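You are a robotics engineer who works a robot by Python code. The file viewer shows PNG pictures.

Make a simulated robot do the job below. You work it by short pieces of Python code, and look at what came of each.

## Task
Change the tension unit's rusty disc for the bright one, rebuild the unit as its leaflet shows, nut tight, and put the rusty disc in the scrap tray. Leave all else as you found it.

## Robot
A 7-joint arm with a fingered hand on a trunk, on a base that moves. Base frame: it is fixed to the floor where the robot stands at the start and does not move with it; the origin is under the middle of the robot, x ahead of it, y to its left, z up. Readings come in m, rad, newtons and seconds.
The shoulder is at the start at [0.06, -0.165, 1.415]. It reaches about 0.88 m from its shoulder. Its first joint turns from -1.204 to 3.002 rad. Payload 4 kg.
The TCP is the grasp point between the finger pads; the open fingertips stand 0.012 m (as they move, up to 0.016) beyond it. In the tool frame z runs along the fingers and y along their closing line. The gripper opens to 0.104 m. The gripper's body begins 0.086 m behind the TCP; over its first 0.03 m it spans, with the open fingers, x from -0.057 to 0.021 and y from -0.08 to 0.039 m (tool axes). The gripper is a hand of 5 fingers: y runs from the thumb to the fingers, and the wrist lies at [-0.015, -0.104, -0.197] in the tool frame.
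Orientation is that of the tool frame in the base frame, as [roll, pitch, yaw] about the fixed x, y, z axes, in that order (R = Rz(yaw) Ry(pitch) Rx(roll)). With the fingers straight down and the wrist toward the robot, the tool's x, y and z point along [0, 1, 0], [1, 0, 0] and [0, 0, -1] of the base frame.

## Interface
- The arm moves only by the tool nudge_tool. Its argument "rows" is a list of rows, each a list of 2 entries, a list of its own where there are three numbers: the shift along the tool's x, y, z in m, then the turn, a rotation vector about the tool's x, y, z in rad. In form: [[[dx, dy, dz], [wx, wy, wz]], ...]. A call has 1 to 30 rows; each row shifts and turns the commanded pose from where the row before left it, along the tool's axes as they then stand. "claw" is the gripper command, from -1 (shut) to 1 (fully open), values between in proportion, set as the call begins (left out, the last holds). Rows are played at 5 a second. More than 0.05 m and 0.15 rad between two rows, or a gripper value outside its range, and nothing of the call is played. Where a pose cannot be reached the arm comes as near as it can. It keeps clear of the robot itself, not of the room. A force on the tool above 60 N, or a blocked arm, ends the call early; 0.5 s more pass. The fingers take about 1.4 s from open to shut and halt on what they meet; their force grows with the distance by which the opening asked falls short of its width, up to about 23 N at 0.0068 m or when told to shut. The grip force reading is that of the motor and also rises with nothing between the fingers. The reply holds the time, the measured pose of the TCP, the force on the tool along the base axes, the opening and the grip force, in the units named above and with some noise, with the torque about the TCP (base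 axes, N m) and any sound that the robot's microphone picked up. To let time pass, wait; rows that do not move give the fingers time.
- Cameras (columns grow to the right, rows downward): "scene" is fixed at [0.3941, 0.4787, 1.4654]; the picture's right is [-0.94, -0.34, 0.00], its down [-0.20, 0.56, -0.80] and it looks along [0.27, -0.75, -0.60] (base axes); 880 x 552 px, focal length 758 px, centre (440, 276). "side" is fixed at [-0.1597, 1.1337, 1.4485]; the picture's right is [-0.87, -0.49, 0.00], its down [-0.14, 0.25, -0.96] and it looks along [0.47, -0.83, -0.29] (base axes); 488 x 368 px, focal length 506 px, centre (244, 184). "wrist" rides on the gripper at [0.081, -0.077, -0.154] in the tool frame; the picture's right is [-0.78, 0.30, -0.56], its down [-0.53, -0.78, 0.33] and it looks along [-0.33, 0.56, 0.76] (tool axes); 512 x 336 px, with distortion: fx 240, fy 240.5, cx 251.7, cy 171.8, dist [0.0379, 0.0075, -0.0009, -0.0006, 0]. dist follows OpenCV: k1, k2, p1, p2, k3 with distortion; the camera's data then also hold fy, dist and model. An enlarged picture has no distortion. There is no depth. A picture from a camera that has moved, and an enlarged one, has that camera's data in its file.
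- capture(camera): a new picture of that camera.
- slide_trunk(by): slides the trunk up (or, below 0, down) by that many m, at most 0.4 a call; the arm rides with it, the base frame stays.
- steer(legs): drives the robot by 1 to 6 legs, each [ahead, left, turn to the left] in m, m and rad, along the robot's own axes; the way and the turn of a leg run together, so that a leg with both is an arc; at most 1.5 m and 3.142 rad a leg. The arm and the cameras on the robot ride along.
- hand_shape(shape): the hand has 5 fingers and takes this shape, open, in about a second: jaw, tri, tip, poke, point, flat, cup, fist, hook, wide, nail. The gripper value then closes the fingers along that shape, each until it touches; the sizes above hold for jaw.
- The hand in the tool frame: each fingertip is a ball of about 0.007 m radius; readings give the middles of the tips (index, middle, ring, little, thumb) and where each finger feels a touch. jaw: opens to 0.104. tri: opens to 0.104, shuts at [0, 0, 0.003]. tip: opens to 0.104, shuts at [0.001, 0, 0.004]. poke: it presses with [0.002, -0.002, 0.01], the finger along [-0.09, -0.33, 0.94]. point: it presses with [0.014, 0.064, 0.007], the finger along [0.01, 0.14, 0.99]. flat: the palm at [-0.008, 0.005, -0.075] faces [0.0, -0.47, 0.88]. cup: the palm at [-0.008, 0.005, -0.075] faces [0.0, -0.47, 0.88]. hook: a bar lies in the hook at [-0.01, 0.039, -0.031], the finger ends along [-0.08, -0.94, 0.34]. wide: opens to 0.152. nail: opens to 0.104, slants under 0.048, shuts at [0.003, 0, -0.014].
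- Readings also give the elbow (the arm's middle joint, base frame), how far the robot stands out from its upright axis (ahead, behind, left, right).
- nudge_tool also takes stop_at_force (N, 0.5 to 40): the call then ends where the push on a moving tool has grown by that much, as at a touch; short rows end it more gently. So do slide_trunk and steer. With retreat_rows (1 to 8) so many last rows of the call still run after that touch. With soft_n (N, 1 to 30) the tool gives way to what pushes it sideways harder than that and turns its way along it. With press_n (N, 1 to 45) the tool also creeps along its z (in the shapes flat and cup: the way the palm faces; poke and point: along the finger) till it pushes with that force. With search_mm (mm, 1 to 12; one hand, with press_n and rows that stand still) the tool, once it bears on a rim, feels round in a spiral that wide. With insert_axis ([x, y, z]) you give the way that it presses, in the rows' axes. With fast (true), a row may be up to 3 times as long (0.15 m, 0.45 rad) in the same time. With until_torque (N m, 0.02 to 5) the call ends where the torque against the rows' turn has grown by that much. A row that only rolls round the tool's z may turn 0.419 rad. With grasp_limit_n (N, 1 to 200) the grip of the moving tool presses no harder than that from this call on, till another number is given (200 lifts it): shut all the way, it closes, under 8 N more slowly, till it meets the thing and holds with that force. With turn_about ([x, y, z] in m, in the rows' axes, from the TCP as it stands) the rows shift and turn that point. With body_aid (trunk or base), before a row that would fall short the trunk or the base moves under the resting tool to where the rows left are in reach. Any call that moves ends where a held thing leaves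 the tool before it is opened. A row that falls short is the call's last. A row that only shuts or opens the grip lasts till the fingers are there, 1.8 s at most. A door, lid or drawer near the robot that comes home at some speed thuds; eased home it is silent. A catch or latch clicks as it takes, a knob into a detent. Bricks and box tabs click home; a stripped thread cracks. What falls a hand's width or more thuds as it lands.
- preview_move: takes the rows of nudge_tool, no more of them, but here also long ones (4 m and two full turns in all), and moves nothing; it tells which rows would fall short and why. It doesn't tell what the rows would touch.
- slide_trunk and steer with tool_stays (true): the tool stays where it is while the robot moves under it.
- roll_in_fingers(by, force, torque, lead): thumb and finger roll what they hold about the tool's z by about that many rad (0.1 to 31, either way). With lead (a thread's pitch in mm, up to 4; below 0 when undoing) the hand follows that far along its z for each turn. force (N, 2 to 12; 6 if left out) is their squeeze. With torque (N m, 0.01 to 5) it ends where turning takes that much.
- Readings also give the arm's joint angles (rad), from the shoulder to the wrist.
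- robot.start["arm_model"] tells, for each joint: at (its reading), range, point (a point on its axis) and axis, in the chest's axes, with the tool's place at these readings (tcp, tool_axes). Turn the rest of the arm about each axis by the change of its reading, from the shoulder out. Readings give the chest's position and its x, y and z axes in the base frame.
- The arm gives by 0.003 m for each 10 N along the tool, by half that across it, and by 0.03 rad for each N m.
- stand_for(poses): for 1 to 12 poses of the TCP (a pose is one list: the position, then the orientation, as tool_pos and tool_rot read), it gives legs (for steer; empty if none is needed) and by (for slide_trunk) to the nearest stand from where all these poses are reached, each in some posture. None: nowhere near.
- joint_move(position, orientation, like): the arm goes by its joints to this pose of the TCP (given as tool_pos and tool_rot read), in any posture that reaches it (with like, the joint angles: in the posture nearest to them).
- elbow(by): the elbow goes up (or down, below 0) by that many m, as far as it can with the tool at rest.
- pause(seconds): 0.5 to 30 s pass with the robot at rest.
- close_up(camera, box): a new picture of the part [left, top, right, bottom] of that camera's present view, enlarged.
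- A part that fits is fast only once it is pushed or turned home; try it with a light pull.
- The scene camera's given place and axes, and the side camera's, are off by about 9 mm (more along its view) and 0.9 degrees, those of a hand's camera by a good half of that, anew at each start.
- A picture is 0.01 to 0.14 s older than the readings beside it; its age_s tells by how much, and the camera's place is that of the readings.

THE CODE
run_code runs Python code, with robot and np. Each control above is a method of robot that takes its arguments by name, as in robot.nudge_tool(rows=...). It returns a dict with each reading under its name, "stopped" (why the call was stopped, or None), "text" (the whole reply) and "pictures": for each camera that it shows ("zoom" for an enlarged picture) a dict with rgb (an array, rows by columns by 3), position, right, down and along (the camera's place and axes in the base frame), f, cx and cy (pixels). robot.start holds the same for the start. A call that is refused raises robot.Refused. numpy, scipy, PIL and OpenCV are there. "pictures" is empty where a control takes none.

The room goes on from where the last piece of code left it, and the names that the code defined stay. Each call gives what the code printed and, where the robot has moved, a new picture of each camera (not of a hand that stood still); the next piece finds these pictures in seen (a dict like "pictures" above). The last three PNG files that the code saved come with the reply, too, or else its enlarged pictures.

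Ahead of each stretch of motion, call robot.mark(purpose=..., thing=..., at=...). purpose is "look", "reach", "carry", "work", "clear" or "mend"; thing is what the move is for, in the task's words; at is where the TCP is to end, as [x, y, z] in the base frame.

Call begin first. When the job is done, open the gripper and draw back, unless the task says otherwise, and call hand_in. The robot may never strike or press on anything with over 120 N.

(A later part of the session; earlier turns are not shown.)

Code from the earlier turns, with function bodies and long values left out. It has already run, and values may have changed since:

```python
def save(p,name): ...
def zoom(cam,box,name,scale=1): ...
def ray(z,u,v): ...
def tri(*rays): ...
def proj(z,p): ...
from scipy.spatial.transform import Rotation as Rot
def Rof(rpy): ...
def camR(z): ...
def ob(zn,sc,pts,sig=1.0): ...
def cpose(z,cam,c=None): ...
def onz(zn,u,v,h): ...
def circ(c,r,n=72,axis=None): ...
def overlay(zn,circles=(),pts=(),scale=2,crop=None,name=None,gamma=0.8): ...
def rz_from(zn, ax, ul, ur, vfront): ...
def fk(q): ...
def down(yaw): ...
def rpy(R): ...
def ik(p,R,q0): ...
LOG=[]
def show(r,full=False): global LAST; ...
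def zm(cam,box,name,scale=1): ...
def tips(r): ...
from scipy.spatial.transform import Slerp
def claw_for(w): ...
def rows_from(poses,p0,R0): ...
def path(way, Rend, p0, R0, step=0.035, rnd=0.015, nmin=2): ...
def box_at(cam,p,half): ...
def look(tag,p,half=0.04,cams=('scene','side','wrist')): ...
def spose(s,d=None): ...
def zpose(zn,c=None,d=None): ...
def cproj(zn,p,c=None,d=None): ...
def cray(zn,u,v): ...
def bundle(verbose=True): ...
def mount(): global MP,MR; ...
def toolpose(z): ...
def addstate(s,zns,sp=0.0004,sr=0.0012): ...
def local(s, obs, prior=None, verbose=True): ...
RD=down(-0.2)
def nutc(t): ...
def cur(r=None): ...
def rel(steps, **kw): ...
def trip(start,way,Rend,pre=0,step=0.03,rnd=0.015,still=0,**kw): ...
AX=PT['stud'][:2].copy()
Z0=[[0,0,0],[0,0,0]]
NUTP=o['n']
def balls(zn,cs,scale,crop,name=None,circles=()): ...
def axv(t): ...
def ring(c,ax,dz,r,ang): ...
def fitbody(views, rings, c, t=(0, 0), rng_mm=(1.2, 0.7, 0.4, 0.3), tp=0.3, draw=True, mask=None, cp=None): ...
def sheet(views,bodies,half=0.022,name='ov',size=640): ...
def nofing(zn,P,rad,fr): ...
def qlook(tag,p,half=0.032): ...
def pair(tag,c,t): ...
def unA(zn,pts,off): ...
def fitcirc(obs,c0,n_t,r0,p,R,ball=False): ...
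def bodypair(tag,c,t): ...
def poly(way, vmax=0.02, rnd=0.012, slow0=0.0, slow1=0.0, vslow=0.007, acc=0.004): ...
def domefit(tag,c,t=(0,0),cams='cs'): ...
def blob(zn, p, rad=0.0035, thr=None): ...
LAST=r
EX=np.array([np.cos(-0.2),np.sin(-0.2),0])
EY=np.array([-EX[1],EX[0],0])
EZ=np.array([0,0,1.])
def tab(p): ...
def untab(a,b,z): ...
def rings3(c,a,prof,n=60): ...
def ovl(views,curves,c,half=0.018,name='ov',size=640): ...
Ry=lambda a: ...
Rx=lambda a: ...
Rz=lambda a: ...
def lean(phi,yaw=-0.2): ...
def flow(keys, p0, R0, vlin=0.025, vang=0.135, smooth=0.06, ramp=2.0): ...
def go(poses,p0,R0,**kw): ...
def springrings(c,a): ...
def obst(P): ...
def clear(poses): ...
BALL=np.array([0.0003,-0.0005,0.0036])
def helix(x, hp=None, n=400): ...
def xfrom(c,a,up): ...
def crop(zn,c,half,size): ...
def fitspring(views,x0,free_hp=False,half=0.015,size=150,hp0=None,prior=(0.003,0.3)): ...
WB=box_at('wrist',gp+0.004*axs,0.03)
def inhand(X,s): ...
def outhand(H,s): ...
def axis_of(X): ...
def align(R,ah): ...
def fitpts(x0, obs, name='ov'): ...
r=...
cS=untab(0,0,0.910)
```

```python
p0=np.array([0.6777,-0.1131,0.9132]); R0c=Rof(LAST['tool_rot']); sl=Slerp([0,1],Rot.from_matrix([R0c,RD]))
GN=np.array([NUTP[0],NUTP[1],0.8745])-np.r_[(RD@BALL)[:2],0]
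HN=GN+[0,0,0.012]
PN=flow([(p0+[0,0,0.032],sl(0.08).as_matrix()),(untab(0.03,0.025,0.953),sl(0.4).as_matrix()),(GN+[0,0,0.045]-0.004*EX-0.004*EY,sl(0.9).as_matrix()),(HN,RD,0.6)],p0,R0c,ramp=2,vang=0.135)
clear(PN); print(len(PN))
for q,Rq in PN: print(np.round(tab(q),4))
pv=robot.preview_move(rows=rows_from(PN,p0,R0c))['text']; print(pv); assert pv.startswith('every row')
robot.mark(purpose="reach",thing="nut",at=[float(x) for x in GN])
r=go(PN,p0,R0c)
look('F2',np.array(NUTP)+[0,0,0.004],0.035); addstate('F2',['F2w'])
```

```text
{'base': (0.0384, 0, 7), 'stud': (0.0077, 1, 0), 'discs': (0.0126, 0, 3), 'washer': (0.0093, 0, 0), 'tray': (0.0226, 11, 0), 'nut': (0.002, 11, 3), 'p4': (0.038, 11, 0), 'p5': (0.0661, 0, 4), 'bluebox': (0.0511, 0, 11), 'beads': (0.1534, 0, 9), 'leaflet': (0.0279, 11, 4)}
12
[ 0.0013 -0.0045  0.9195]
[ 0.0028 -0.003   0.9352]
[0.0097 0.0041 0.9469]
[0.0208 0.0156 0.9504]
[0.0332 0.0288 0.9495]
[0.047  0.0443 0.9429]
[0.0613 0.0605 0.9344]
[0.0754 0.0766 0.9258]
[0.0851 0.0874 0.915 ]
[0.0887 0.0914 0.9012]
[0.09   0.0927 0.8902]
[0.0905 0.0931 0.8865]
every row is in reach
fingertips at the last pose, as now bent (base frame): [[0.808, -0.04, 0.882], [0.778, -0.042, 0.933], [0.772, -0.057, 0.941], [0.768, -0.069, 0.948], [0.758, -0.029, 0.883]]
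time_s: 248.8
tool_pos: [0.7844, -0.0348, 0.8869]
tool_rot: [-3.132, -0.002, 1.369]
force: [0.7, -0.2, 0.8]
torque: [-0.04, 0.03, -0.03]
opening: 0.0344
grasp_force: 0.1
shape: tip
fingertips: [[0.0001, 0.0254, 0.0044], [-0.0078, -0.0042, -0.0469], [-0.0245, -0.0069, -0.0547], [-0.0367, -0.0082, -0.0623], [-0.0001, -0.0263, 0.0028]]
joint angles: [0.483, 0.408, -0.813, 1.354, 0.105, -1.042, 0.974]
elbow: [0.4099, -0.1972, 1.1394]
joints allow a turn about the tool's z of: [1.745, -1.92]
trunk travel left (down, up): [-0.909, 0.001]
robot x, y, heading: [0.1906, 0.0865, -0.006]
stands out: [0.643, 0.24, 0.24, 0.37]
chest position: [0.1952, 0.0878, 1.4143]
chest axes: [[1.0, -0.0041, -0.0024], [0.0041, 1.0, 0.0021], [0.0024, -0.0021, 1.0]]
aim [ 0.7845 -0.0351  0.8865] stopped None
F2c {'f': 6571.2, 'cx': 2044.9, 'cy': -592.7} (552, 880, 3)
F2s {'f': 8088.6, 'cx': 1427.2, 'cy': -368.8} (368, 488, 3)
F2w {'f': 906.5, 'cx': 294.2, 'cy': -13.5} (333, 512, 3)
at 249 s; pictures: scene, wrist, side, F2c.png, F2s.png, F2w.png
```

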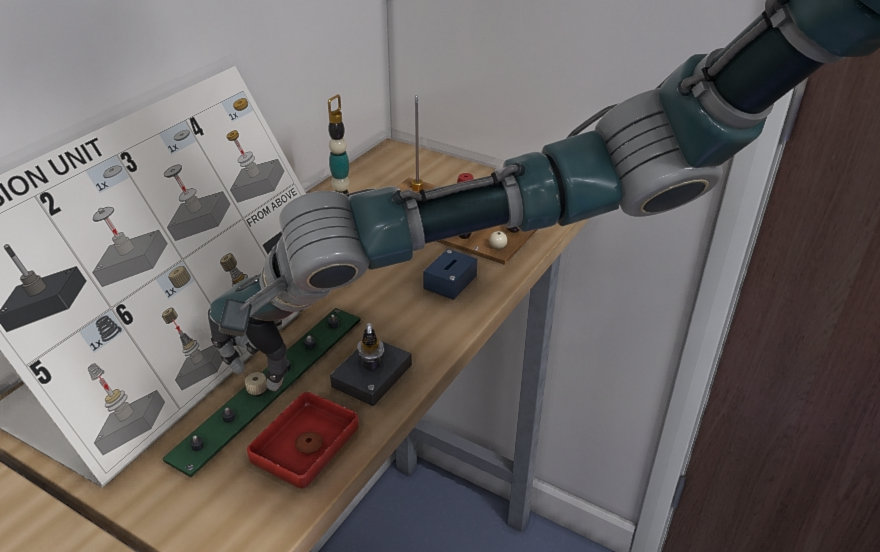

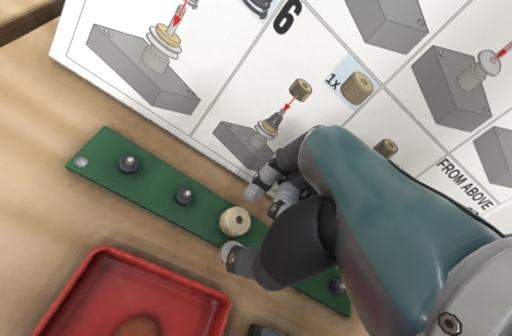

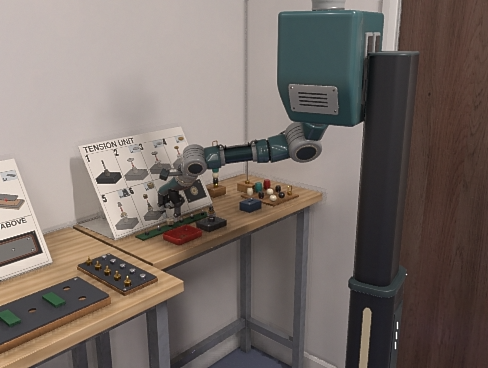

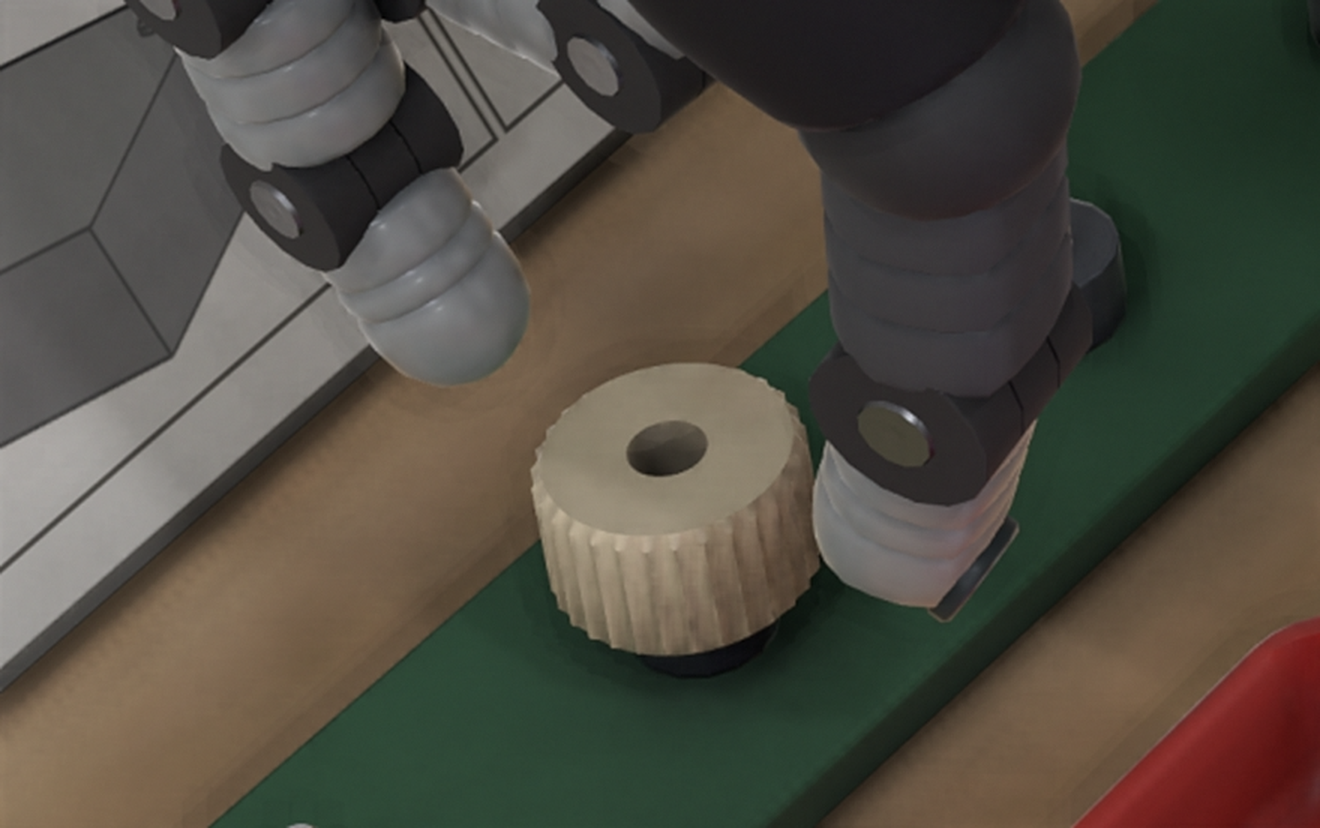

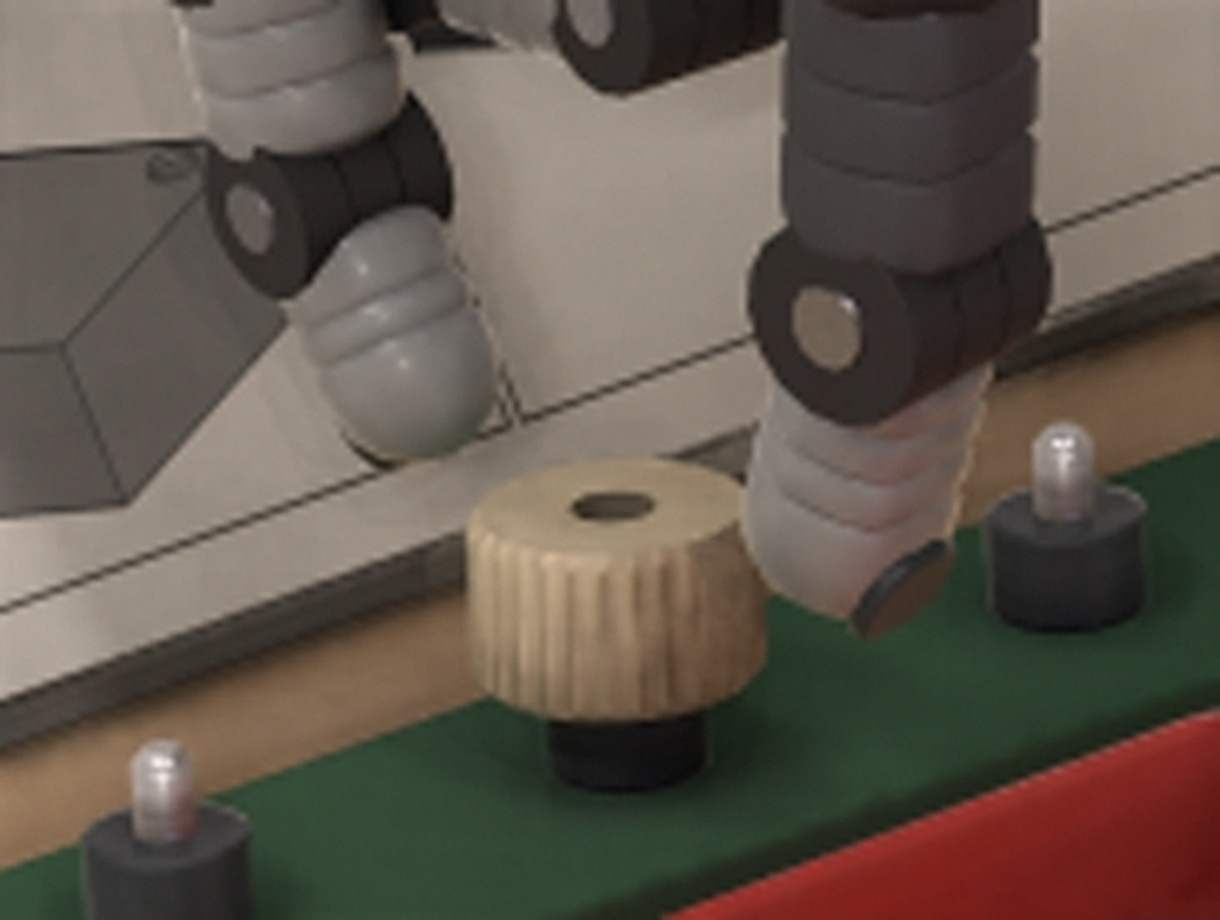

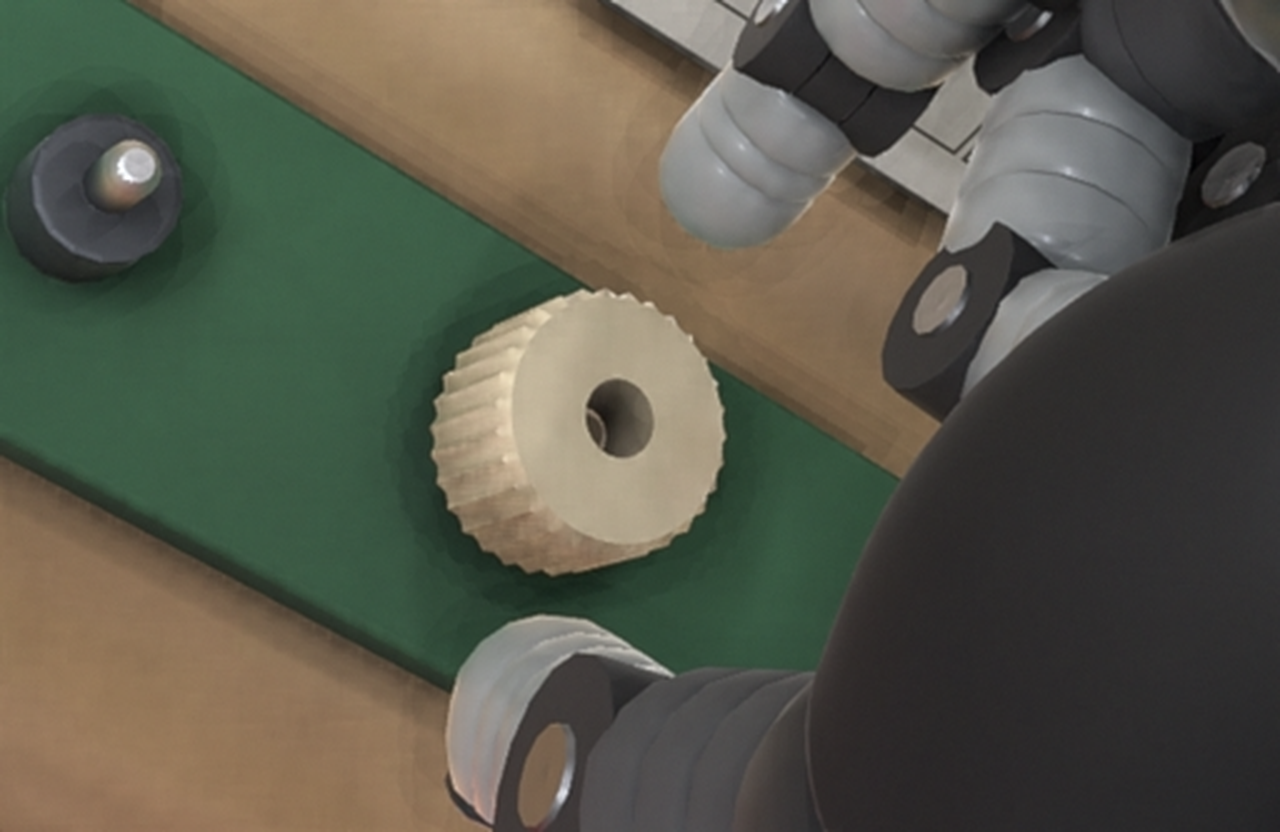

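```python
o=local('F2',{'F2w':(2.5,{'p2':(136,161),'F2n':(620,418),'F2ht':(546,775),'F2hm':(941,299)}),'F2c':(1.5,{'F2n':(667,448),'F2ht':(895,433),'F2hm':(594,66)}),'F2s':(2.5,{'F2n':(613,506),'F2ht':(827,328)})})
p,R=spose('F2'); NT=o['F2n']
GN=np.array([NT[0],NT[1],0.8743])-np.r_[(R@np.array([0.0002,-0.0012,0.0036]))[:2],0]; d=GN-p; print(d)
r=rel(poly([[d[0],d[1],d[2]*0.5],d],vmax=0.006,rnd=0.003))
look('G2',np.array(NUTP)-[0,0,0.003],0.03); addstate('G2',['G2w'])
```

```text
hand [ 0.783  -0.0348  0.8871] off [-0.0005 -0.0015 -0.0002 -0.0002  0.0003  0.0003] res [ 0.6  1.1 -0.4 -0.3  0.1 -0.4  0.1  0.1  0.2 -0.2  0.2  0.3 -0.1  0.
  0.1  0.1  0.2 -0.4]
F2hm [ 0.7866 -0.038   0.9169] tool [-0.0023  0.0039 -0.0298]
F2ht [ 0.7501 -0.0196  0.9035] tool [ 0.0085 -0.0353 -0.016 ]
F2n [ 0.7841 -0.0349  0.8773] tool [0.0001 0.0012 0.0099]
[ 0.0023 -0.0005 -0.0128]
time_s: 249.7
tool_pos: [0.7854, -0.0366, 0.8731]
tool_rot: [-3.132, -0.004, 1.371]
force: [-1.1, -0.2, 0.2]
torque: [-0.01, -0.02, 0.0]
opening: 0.0344
grasp_force: 0.0
shape: tip
fingertips: [[0.0001, 0.0254, 0.0044], [-0.0078, -0.0042, -0.0469], [-0.0245, -0.0069, -0.0547], [-0.0367, -0.0082, -0.0623], [-0.0001, -0.0263, 0.0028]]
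joint angles: [0.482, 0.393, -0.815, 1.302, 0.094, -1.0, 0.974]
elbow: [0.4105, -0.1912, 1.1375]
joints allow a turn about the tool's z of: [1.571, -1.745]
trunk travel left (down, up): [-0.909, 0.001]
robot x, y, heading: [0.1906, 0.0865, -0.006]
stands out: [0.645, 0.24, 0.24, 0.365]
chest position: [0.1952, 0.0879, 1.4143]
chest axes: [[1.0, -0.0041, -0.0024], [0.0041, 1.0, 0.002], [0.0024, -0.002, 1.0]]
stopped: None
G2c {'f': 7694.6, 'cx': 2310.1, 'cy': -788.4} (552, 880, 3)
G2s {'f': 8088.6, 'cx': 1425.6, 'cy': -402.4} (368, 488, 3)
G2w {'f': 1021.8, 'cx': 288.8, 'cy': -32.5} (333, 512, 3)
at 250 s; pictures: scene, wrist, side, G2c.png, G2s.png, G2w.png
```

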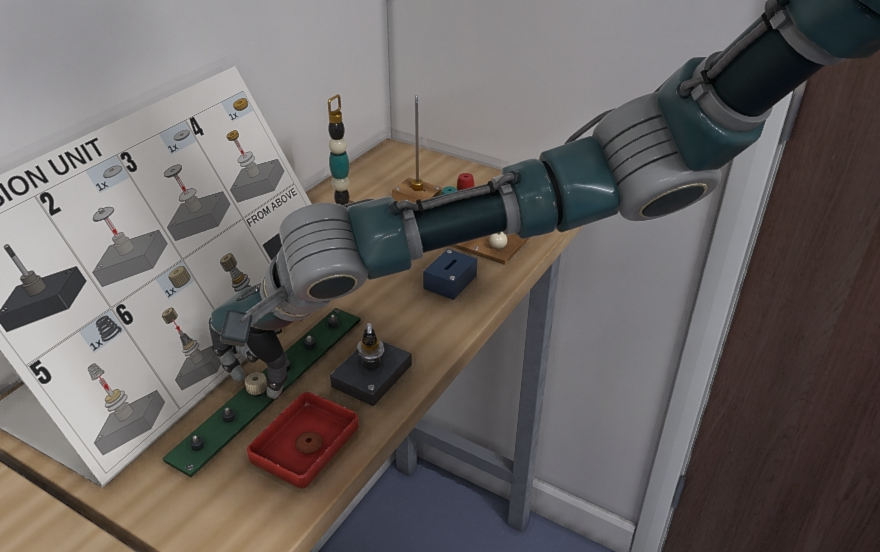

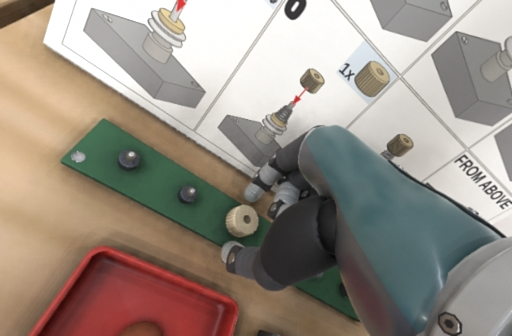

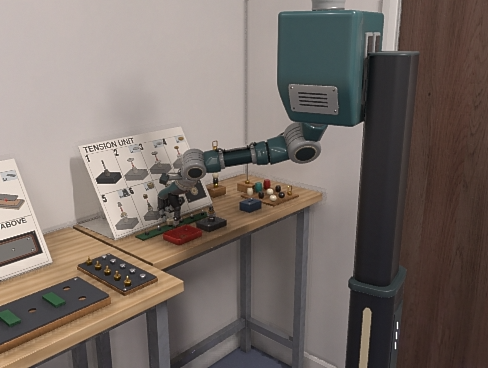

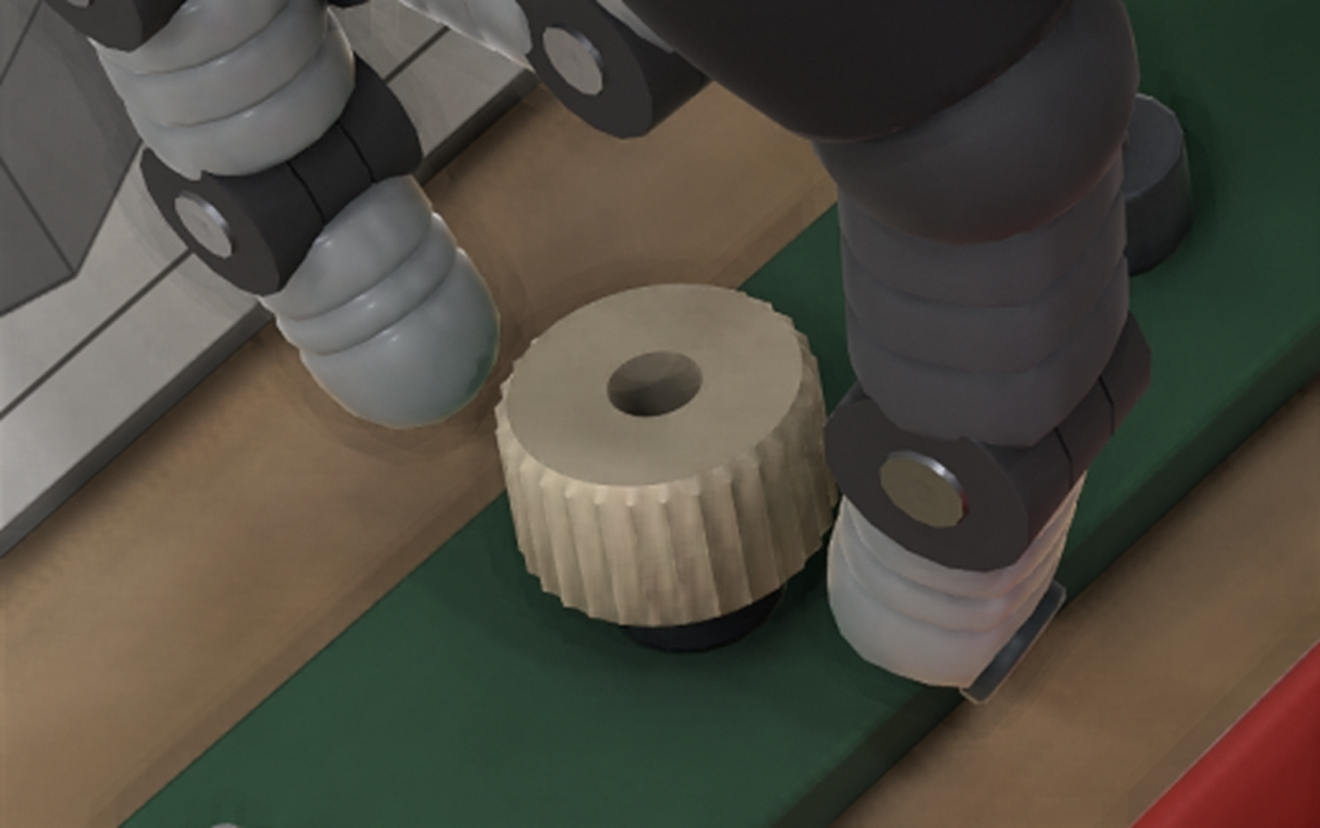

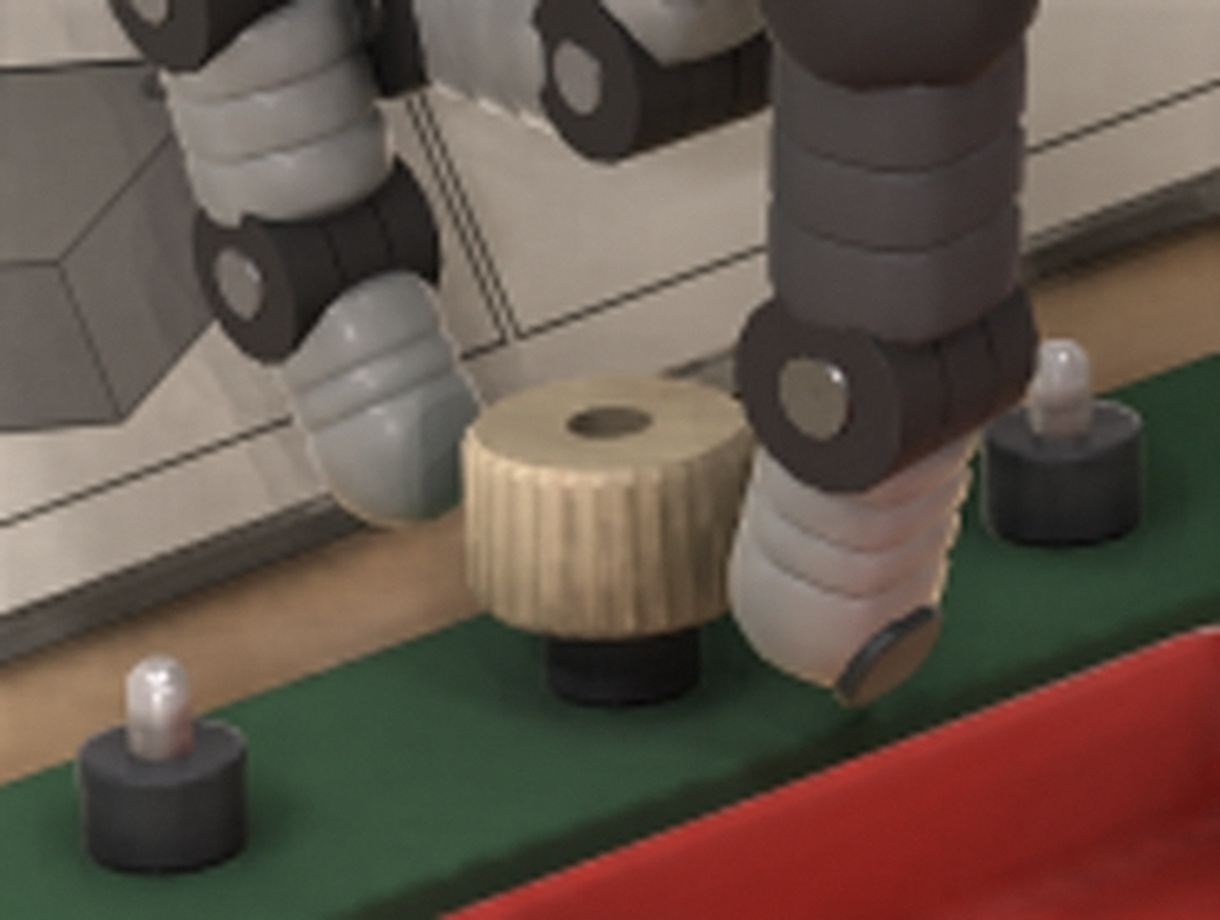

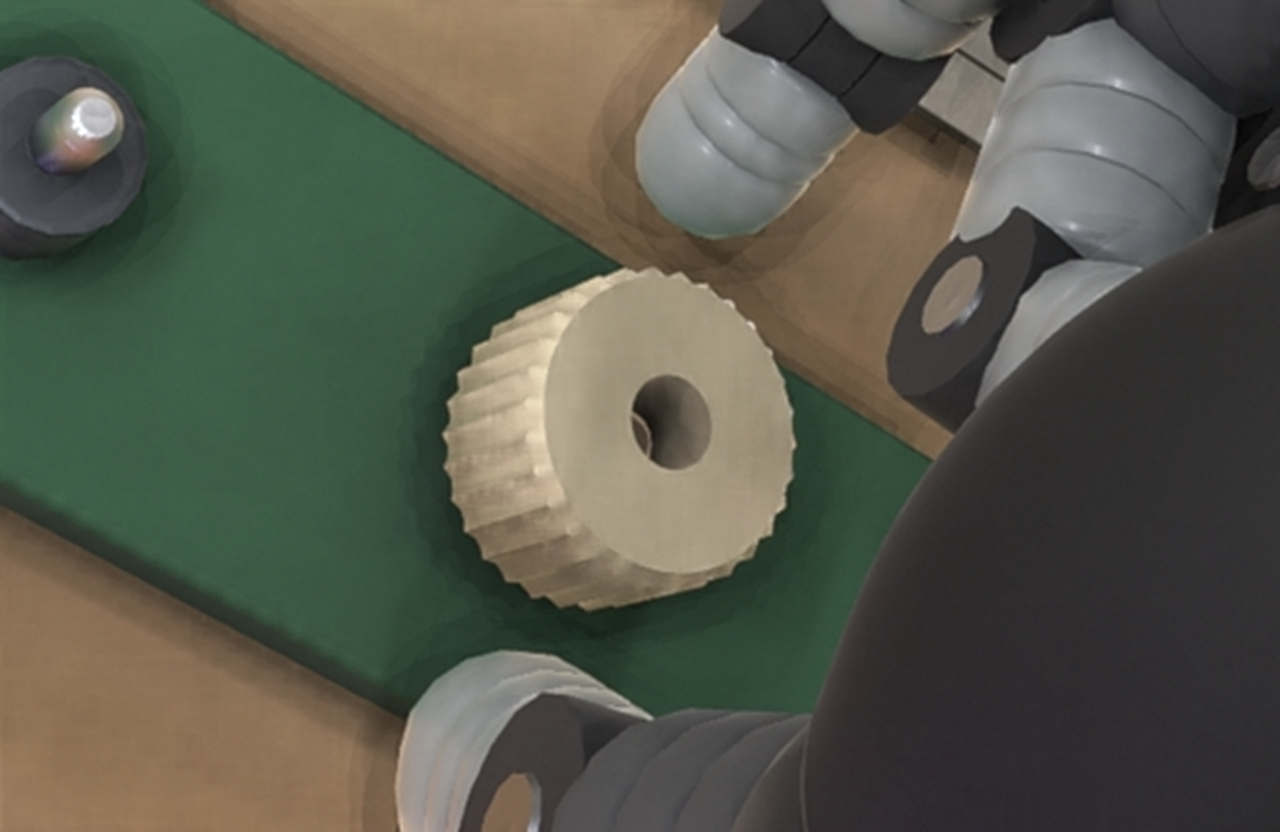

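```python
o=local('G2',{'G2w':(2.5,{'p2':(96,115),'G2n':(671,422),'G2hm':(952,294)}),'G2c':(1.5,{'G2n':(655,384),'G2ht':(923,489),'G2hm':(574,60)}),'G2s':(2.5,{'G2n':(610,423),'G2ht':(815,398),'G2hm':(577,75)})})
p,R=spose('G2'); q=R.T@(o['G2n']-p); print(q)
if abs(q[0])<0.0014 and abs(q[1]+0.001)<0.002:
    r=show(robot.nudge_tool(rows=[Z0],claw=-1,grasp_limit_n=5))
    look('H2',np.array(NUTP)-[0,0,0.003],0.03); addstate('H2',['H2w'])
```

```text
hand [ 0.7853 -0.0359  0.8735] off [ 0.      0.0008  0.0002  0.0002 -0.0001 -0.    ] res [-0.6 -0.2 -0.1 -0.2  0.5  0.3  0.3 -0.1  0.1 -0.  -0.2  0.3 -0.3  0.
 -0.3  0.  -0.1 -0.1]
G2hm [ 0.7884 -0.0382  0.9044] tool [-0.0015  0.0032 -0.0309]
G2ht [ 0.7525 -0.0206  0.89  ] tool [ 0.0085 -0.0354 -0.0162]
G2n [ 0.784  -0.0348  0.8772] tool [ 0.0008 -0.0015 -0.0037]
[ 0.0008 -0.0015 -0.0037]
time_s: 251.3
tool_pos: [0.7852, -0.037, 0.8732]
tool_rot: [-3.132, -0.004, 1.371]
force: [-0.2, 0.3, 0.3]
mean force: [-0.21, -0.14, 0.01]
torque: [-0.01, -0.02, 0.01]
opening: 0.0184
grasp_force: 4.9
shape: tip
fingertips: [[0.0005, 0.016, 0.004], [-0.008, -0.0032, -0.0518], [-0.0244, -0.0066, -0.0604], [-0.0361, -0.0074, -0.0663], [-0.001, -0.0167, 0.0028]]
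touch: [[0.0011, 0.0099, 0.0039], -, -, -, [-0.0002, -0.0112, 0.0032]]
joint angles: [0.482, 0.393, -0.815, 1.304, 0.094, -1.0, 0.974]
elbow: [0.4099, -0.1939, 1.1407]
joints allow a turn about the tool's z of: [1.571, -1.745]
trunk travel left (down, up): [-0.909, 0.001]
robot x, y, heading: [0.1906, 0.0865, -0.006]
stands out: [0.639, 0.24, 0.24, 0.365]
chest position: [0.1951, 0.0879, 1.4143]
chest axes: [[1.0, -0.0041, -0.0023], [0.0041, 1.0, 0.002], [0.0023, -0.0021, 1.0]]
H2c {'f': 7694.6, 'cx': 2310.1, 'cy': -788.4} (552, 880, 3)
H2s {'f': 8088.6, 'cx': 1425.6, 'cy': -402.4} (368, 488, 3)
H2w {'f': 1020.8, 'cx': 290.6, 'cy': -30.7} (333, 512, 3)
at 251 s; pictures: scene, wrist, side, H2c.png, H2s.png, H2w.png
```

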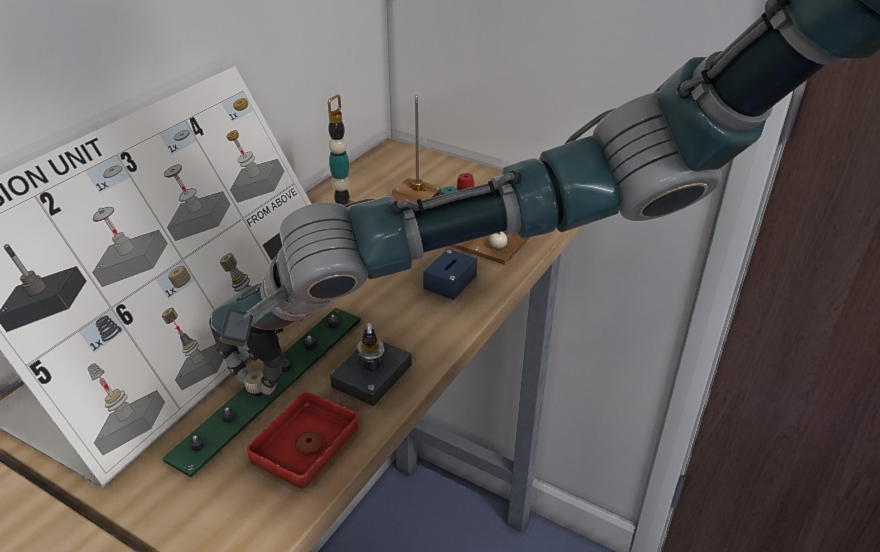

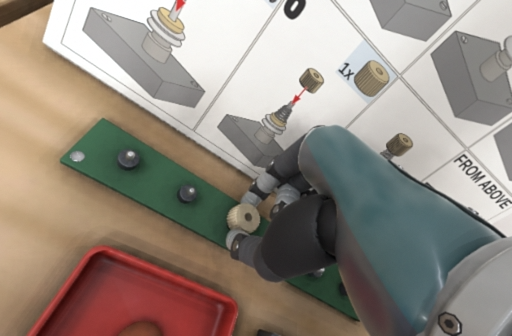

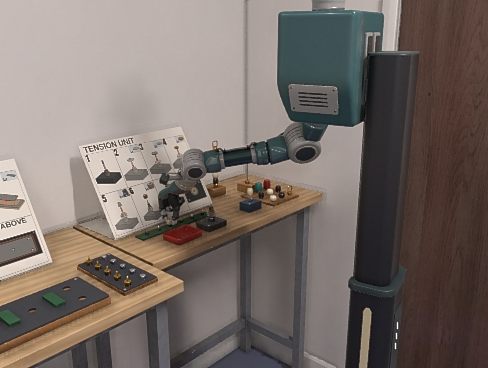

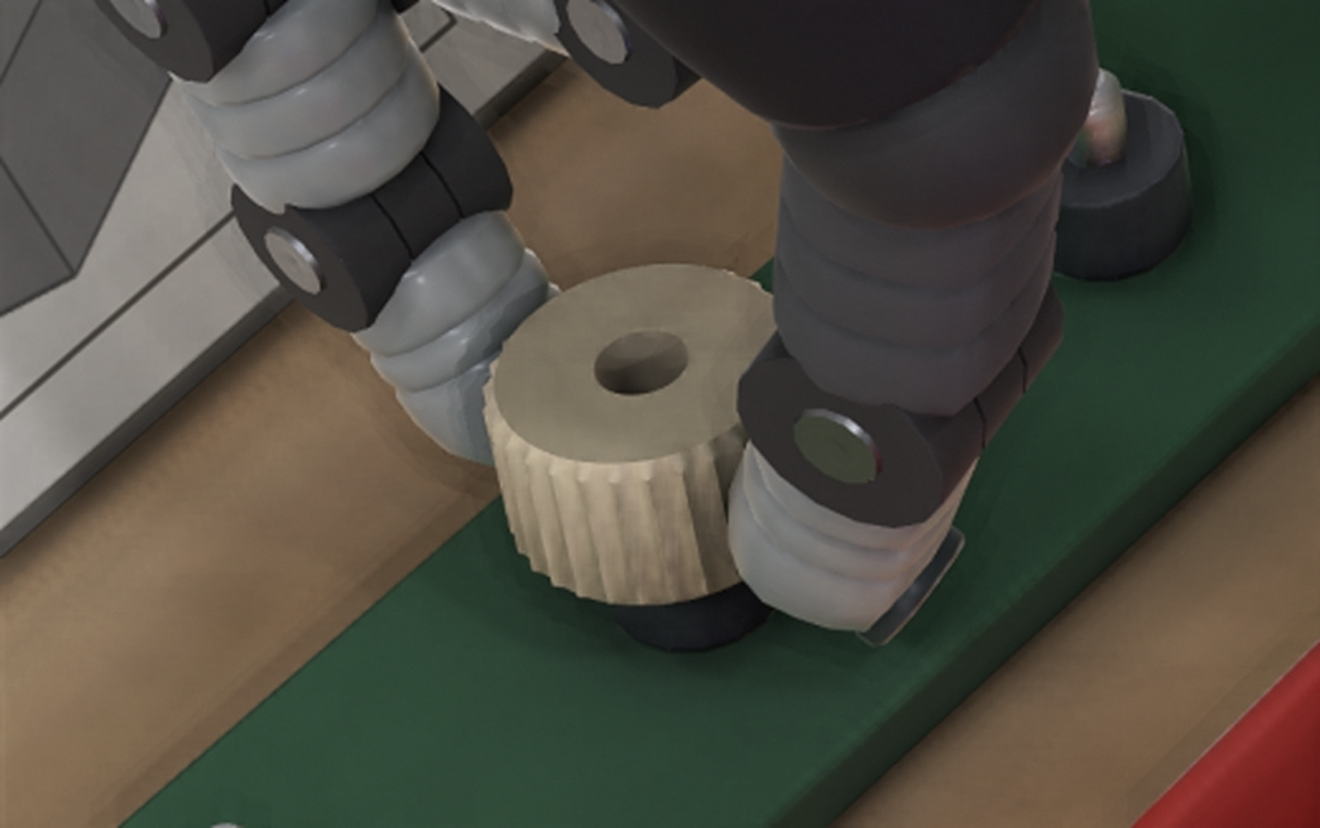

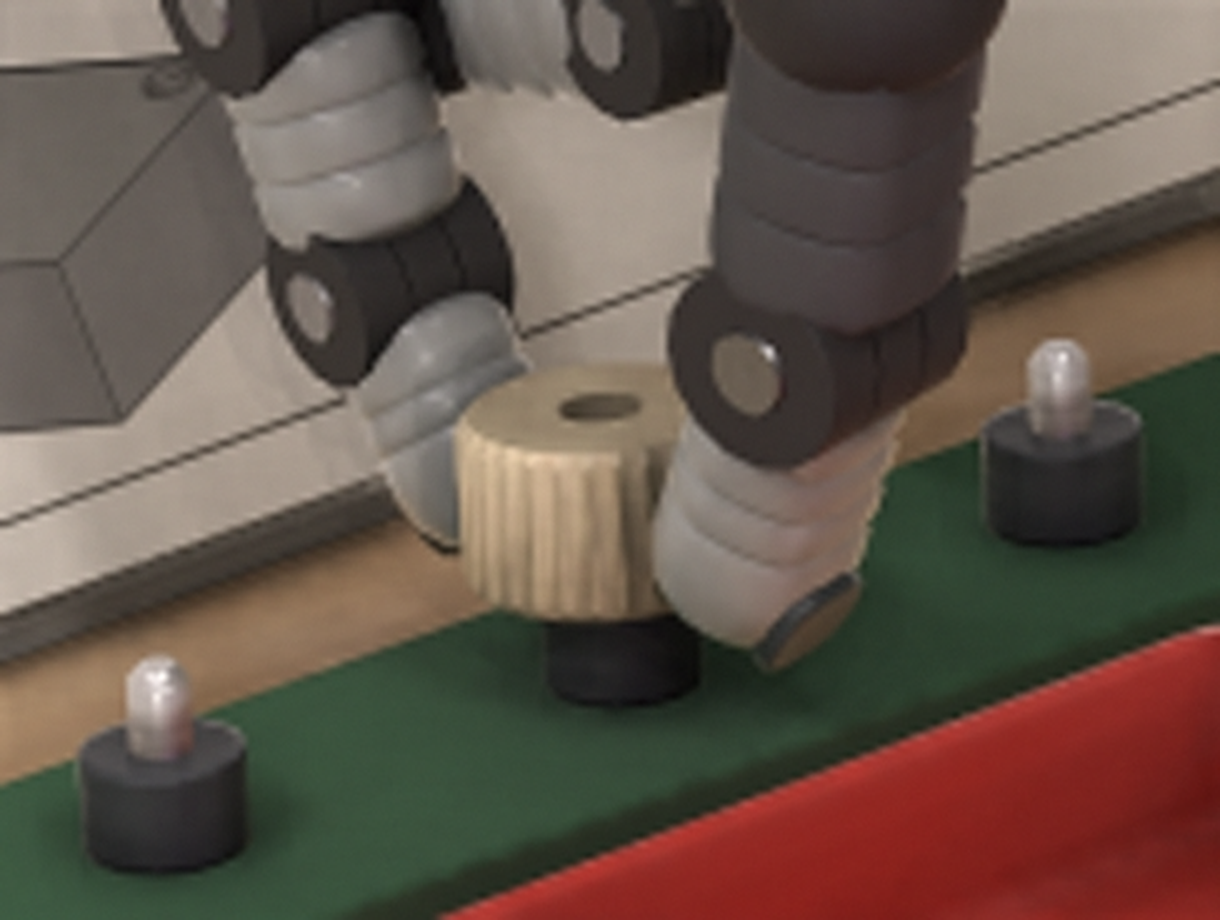

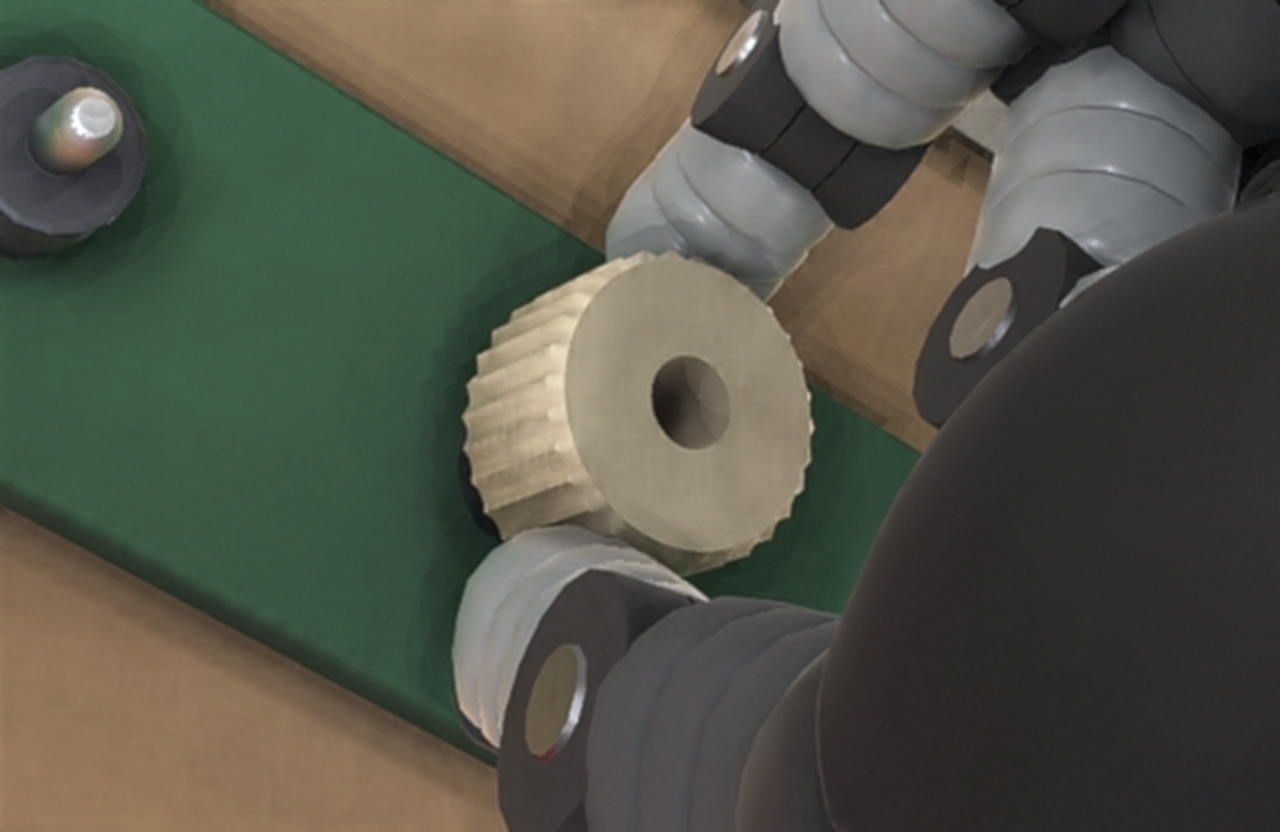

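```python
def nutfit(tag,c,t=(0,0),views='csw'):
    V=[tag+k for k in views]
    x=fitbody(V,NUTR,c,t,rng_mm=(0.6,0.4,0.25)); sheet(V,[(x,NUTR)],half=0.018,name='ov'+tag); return x
for zn,(u,v),(u2,v2) in [('G2w',(671,422),(671,375)),('G2w',(671,422),(660,276))]:
    print(np.linalg.norm(onz(zn,u/2.5,v/2.5,0.8772)-onz(zn,u2/2.5,v2/2.5,0.8772)))
NUTR=[(0,0.0102,'all'),(0,0.0033,'all')]
o=local('H2',{'H2w':(2.5,{'p2':(96,115),'H2n':(691,402),'H2hi':(740,43),'H2ht':(555,700)}),'H2c':(1.5,{'H2n':(641,362),'H2ht':(838,446),'H2hi':(294,260)}),'H2s':(2.5,{'H2n':(600,407),'H2ht':(747,373),'H2hi':(309,309)})})
xn=nutfit('H2',o['H2n']); p,R=spose('H2'); print(R.T@(xn[:3]-p),R.T@axv(xn[3:]))
```

```text
0.003371694641665356
0.010543308827159767
hand [ 0.7851 -0.0362  0.8738] off [-0.0001  0.0009  0.0004  0.     -0.0001  0.0004] res [-0.8 -0.  -0.2 -0.3  0.5 -0.5  0.3  0.5  0.1 -0.  -0.5  0.1 -0.2  0.6
  0.2 -0.   0.3  0.1  0.8 -0.3]
H2hi [ 0.812  -0.033   0.8822] tool [ 0.0085  0.0257 -0.0086]
H2ht [ 0.7603 -0.0224  0.89  ] tool [ 0.0087 -0.0272 -0.0159]
H2n [ 0.7857 -0.0359  0.8779] tool [ 0.0005  0.0005 -0.0041]
fit c [ 0.7857 -0.0359  0.8779] tilt [0.0093 0.0185] inliers 490 / 636
[ 0.0005  0.0005 -0.0041] [ 0.0243 -0.0029 -0.9997]
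at 251 s; pictures: ovH2.png
```

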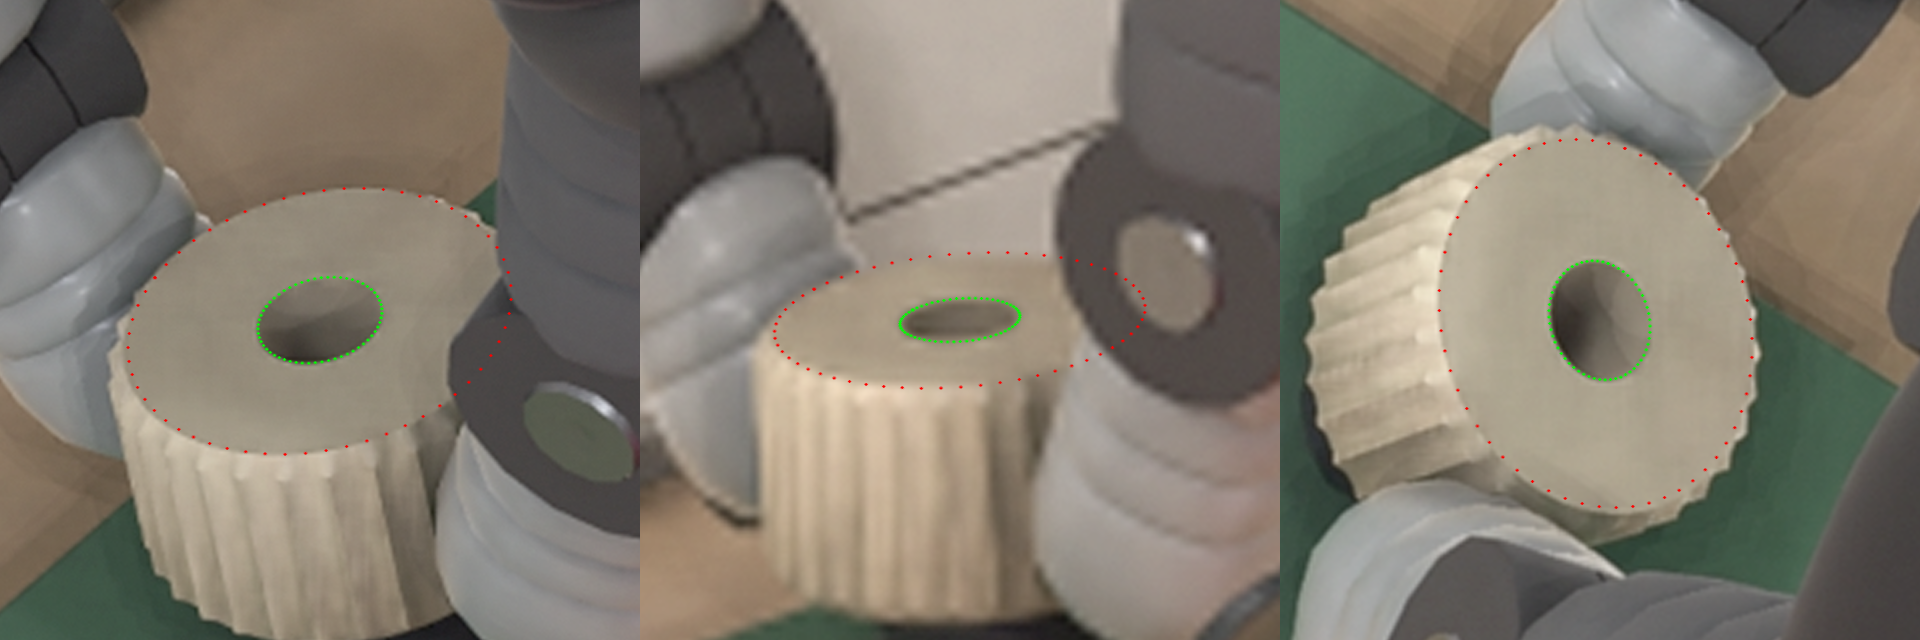

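```python
d=np.array([AX[0]-xn[0],AX[1]-xn[1],0.9455-xn[2]])
robot.mark(purpose="carry",thing="nut",at=[float(x) for x in p+d])
steps=poly([[0,0,0.022],[0.45*d[0],0.45*d[1],d[2]+0.010],[d[0],d[1],d[2]+0.010],d],vmax=0.022,rnd=0.015,slow0=0.007,slow1=0.004,vslow=0.005)
clear([(p+s,R) for s in np.cumsum(steps,0)]); print(len(steps))
r=rel(steps)
look('I2',xn[:3]+d-[0,0,0.01],0.03); addstate('I2',['I2w'])
```

```text
{'base': (0.0558, 0, 1), 'stud': (0.0112, 13, 3), 'discs': (0.0317, 13, 3), 'washer': (0.0273, 13, 3), 'tray': (0.0192, 0, 0), 'nut': (-0.0004, 0, 0), 'p4': (0.0351, 0, 0), 'p5': (0.0616, 0, 8), 'bluebox': (0.148, 13, 8), 'beads': (0.1921, 12, 9), 'leaflet': (0.023, 0, 4)}
14
time_s: 254.5
tool_pos: [0.6772, -0.108, 0.9409]
tool_rot: [-3.132, -0.004, 1.369]
force: [0.3, 0.2, -0.1]
torque: [0.0, 0.02, 0.0]
opening: 0.0167
grasp_force: 5.1
shape: tip
fingertips: [[0.0005, 0.016, 0.004], [-0.0077, -0.003, -0.0572], [-0.0261, -0.0048, -0.064], [-0.0365, -0.0062, -0.0692], [0.0005, -0.0172, 0.0032]]
touch: [[0.001, 0.0111, 0.0035], -, -, -, [0.0007, -0.0107, 0.0032]]
joint angles: [0.222, 0.752, -0.702, 1.876, 0.173, -1.164, 1.035]
elbow: [0.3205, -0.2988, 1.1673]
joints allow a turn about the tool's z of: [2.094, -3.84]
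trunk travel left (down, up): [-0.909, 0.001]
robot x, y, heading: [0.1906, 0.0865, -0.006]
stands out: [0.531, 0.24, 0.24, 0.472]
chest position: [0.194, 0.0856, 1.4142]
chest axes: [[1.0, -0.0041, -0.0016], [0.0041, 1.0, 0.0028], [0.0016, -0.0028, 1.0]]
stopped: None
I2c {'f': 7624.5, 'cx': 1157.4, 'cy': -150.8} (552, 880, 3)
I2s {'f': 8088.6, 'cx': 770.4, 'cy': -88.0} (368, 488, 3)
I2w {'f': 1058.0, 'cx': 297.7, 'cy': -41.9} (333, 512, 3)
at 255 s; pictures: scene, wrist, side, I2c.png, I2s.png, I2w.png
```

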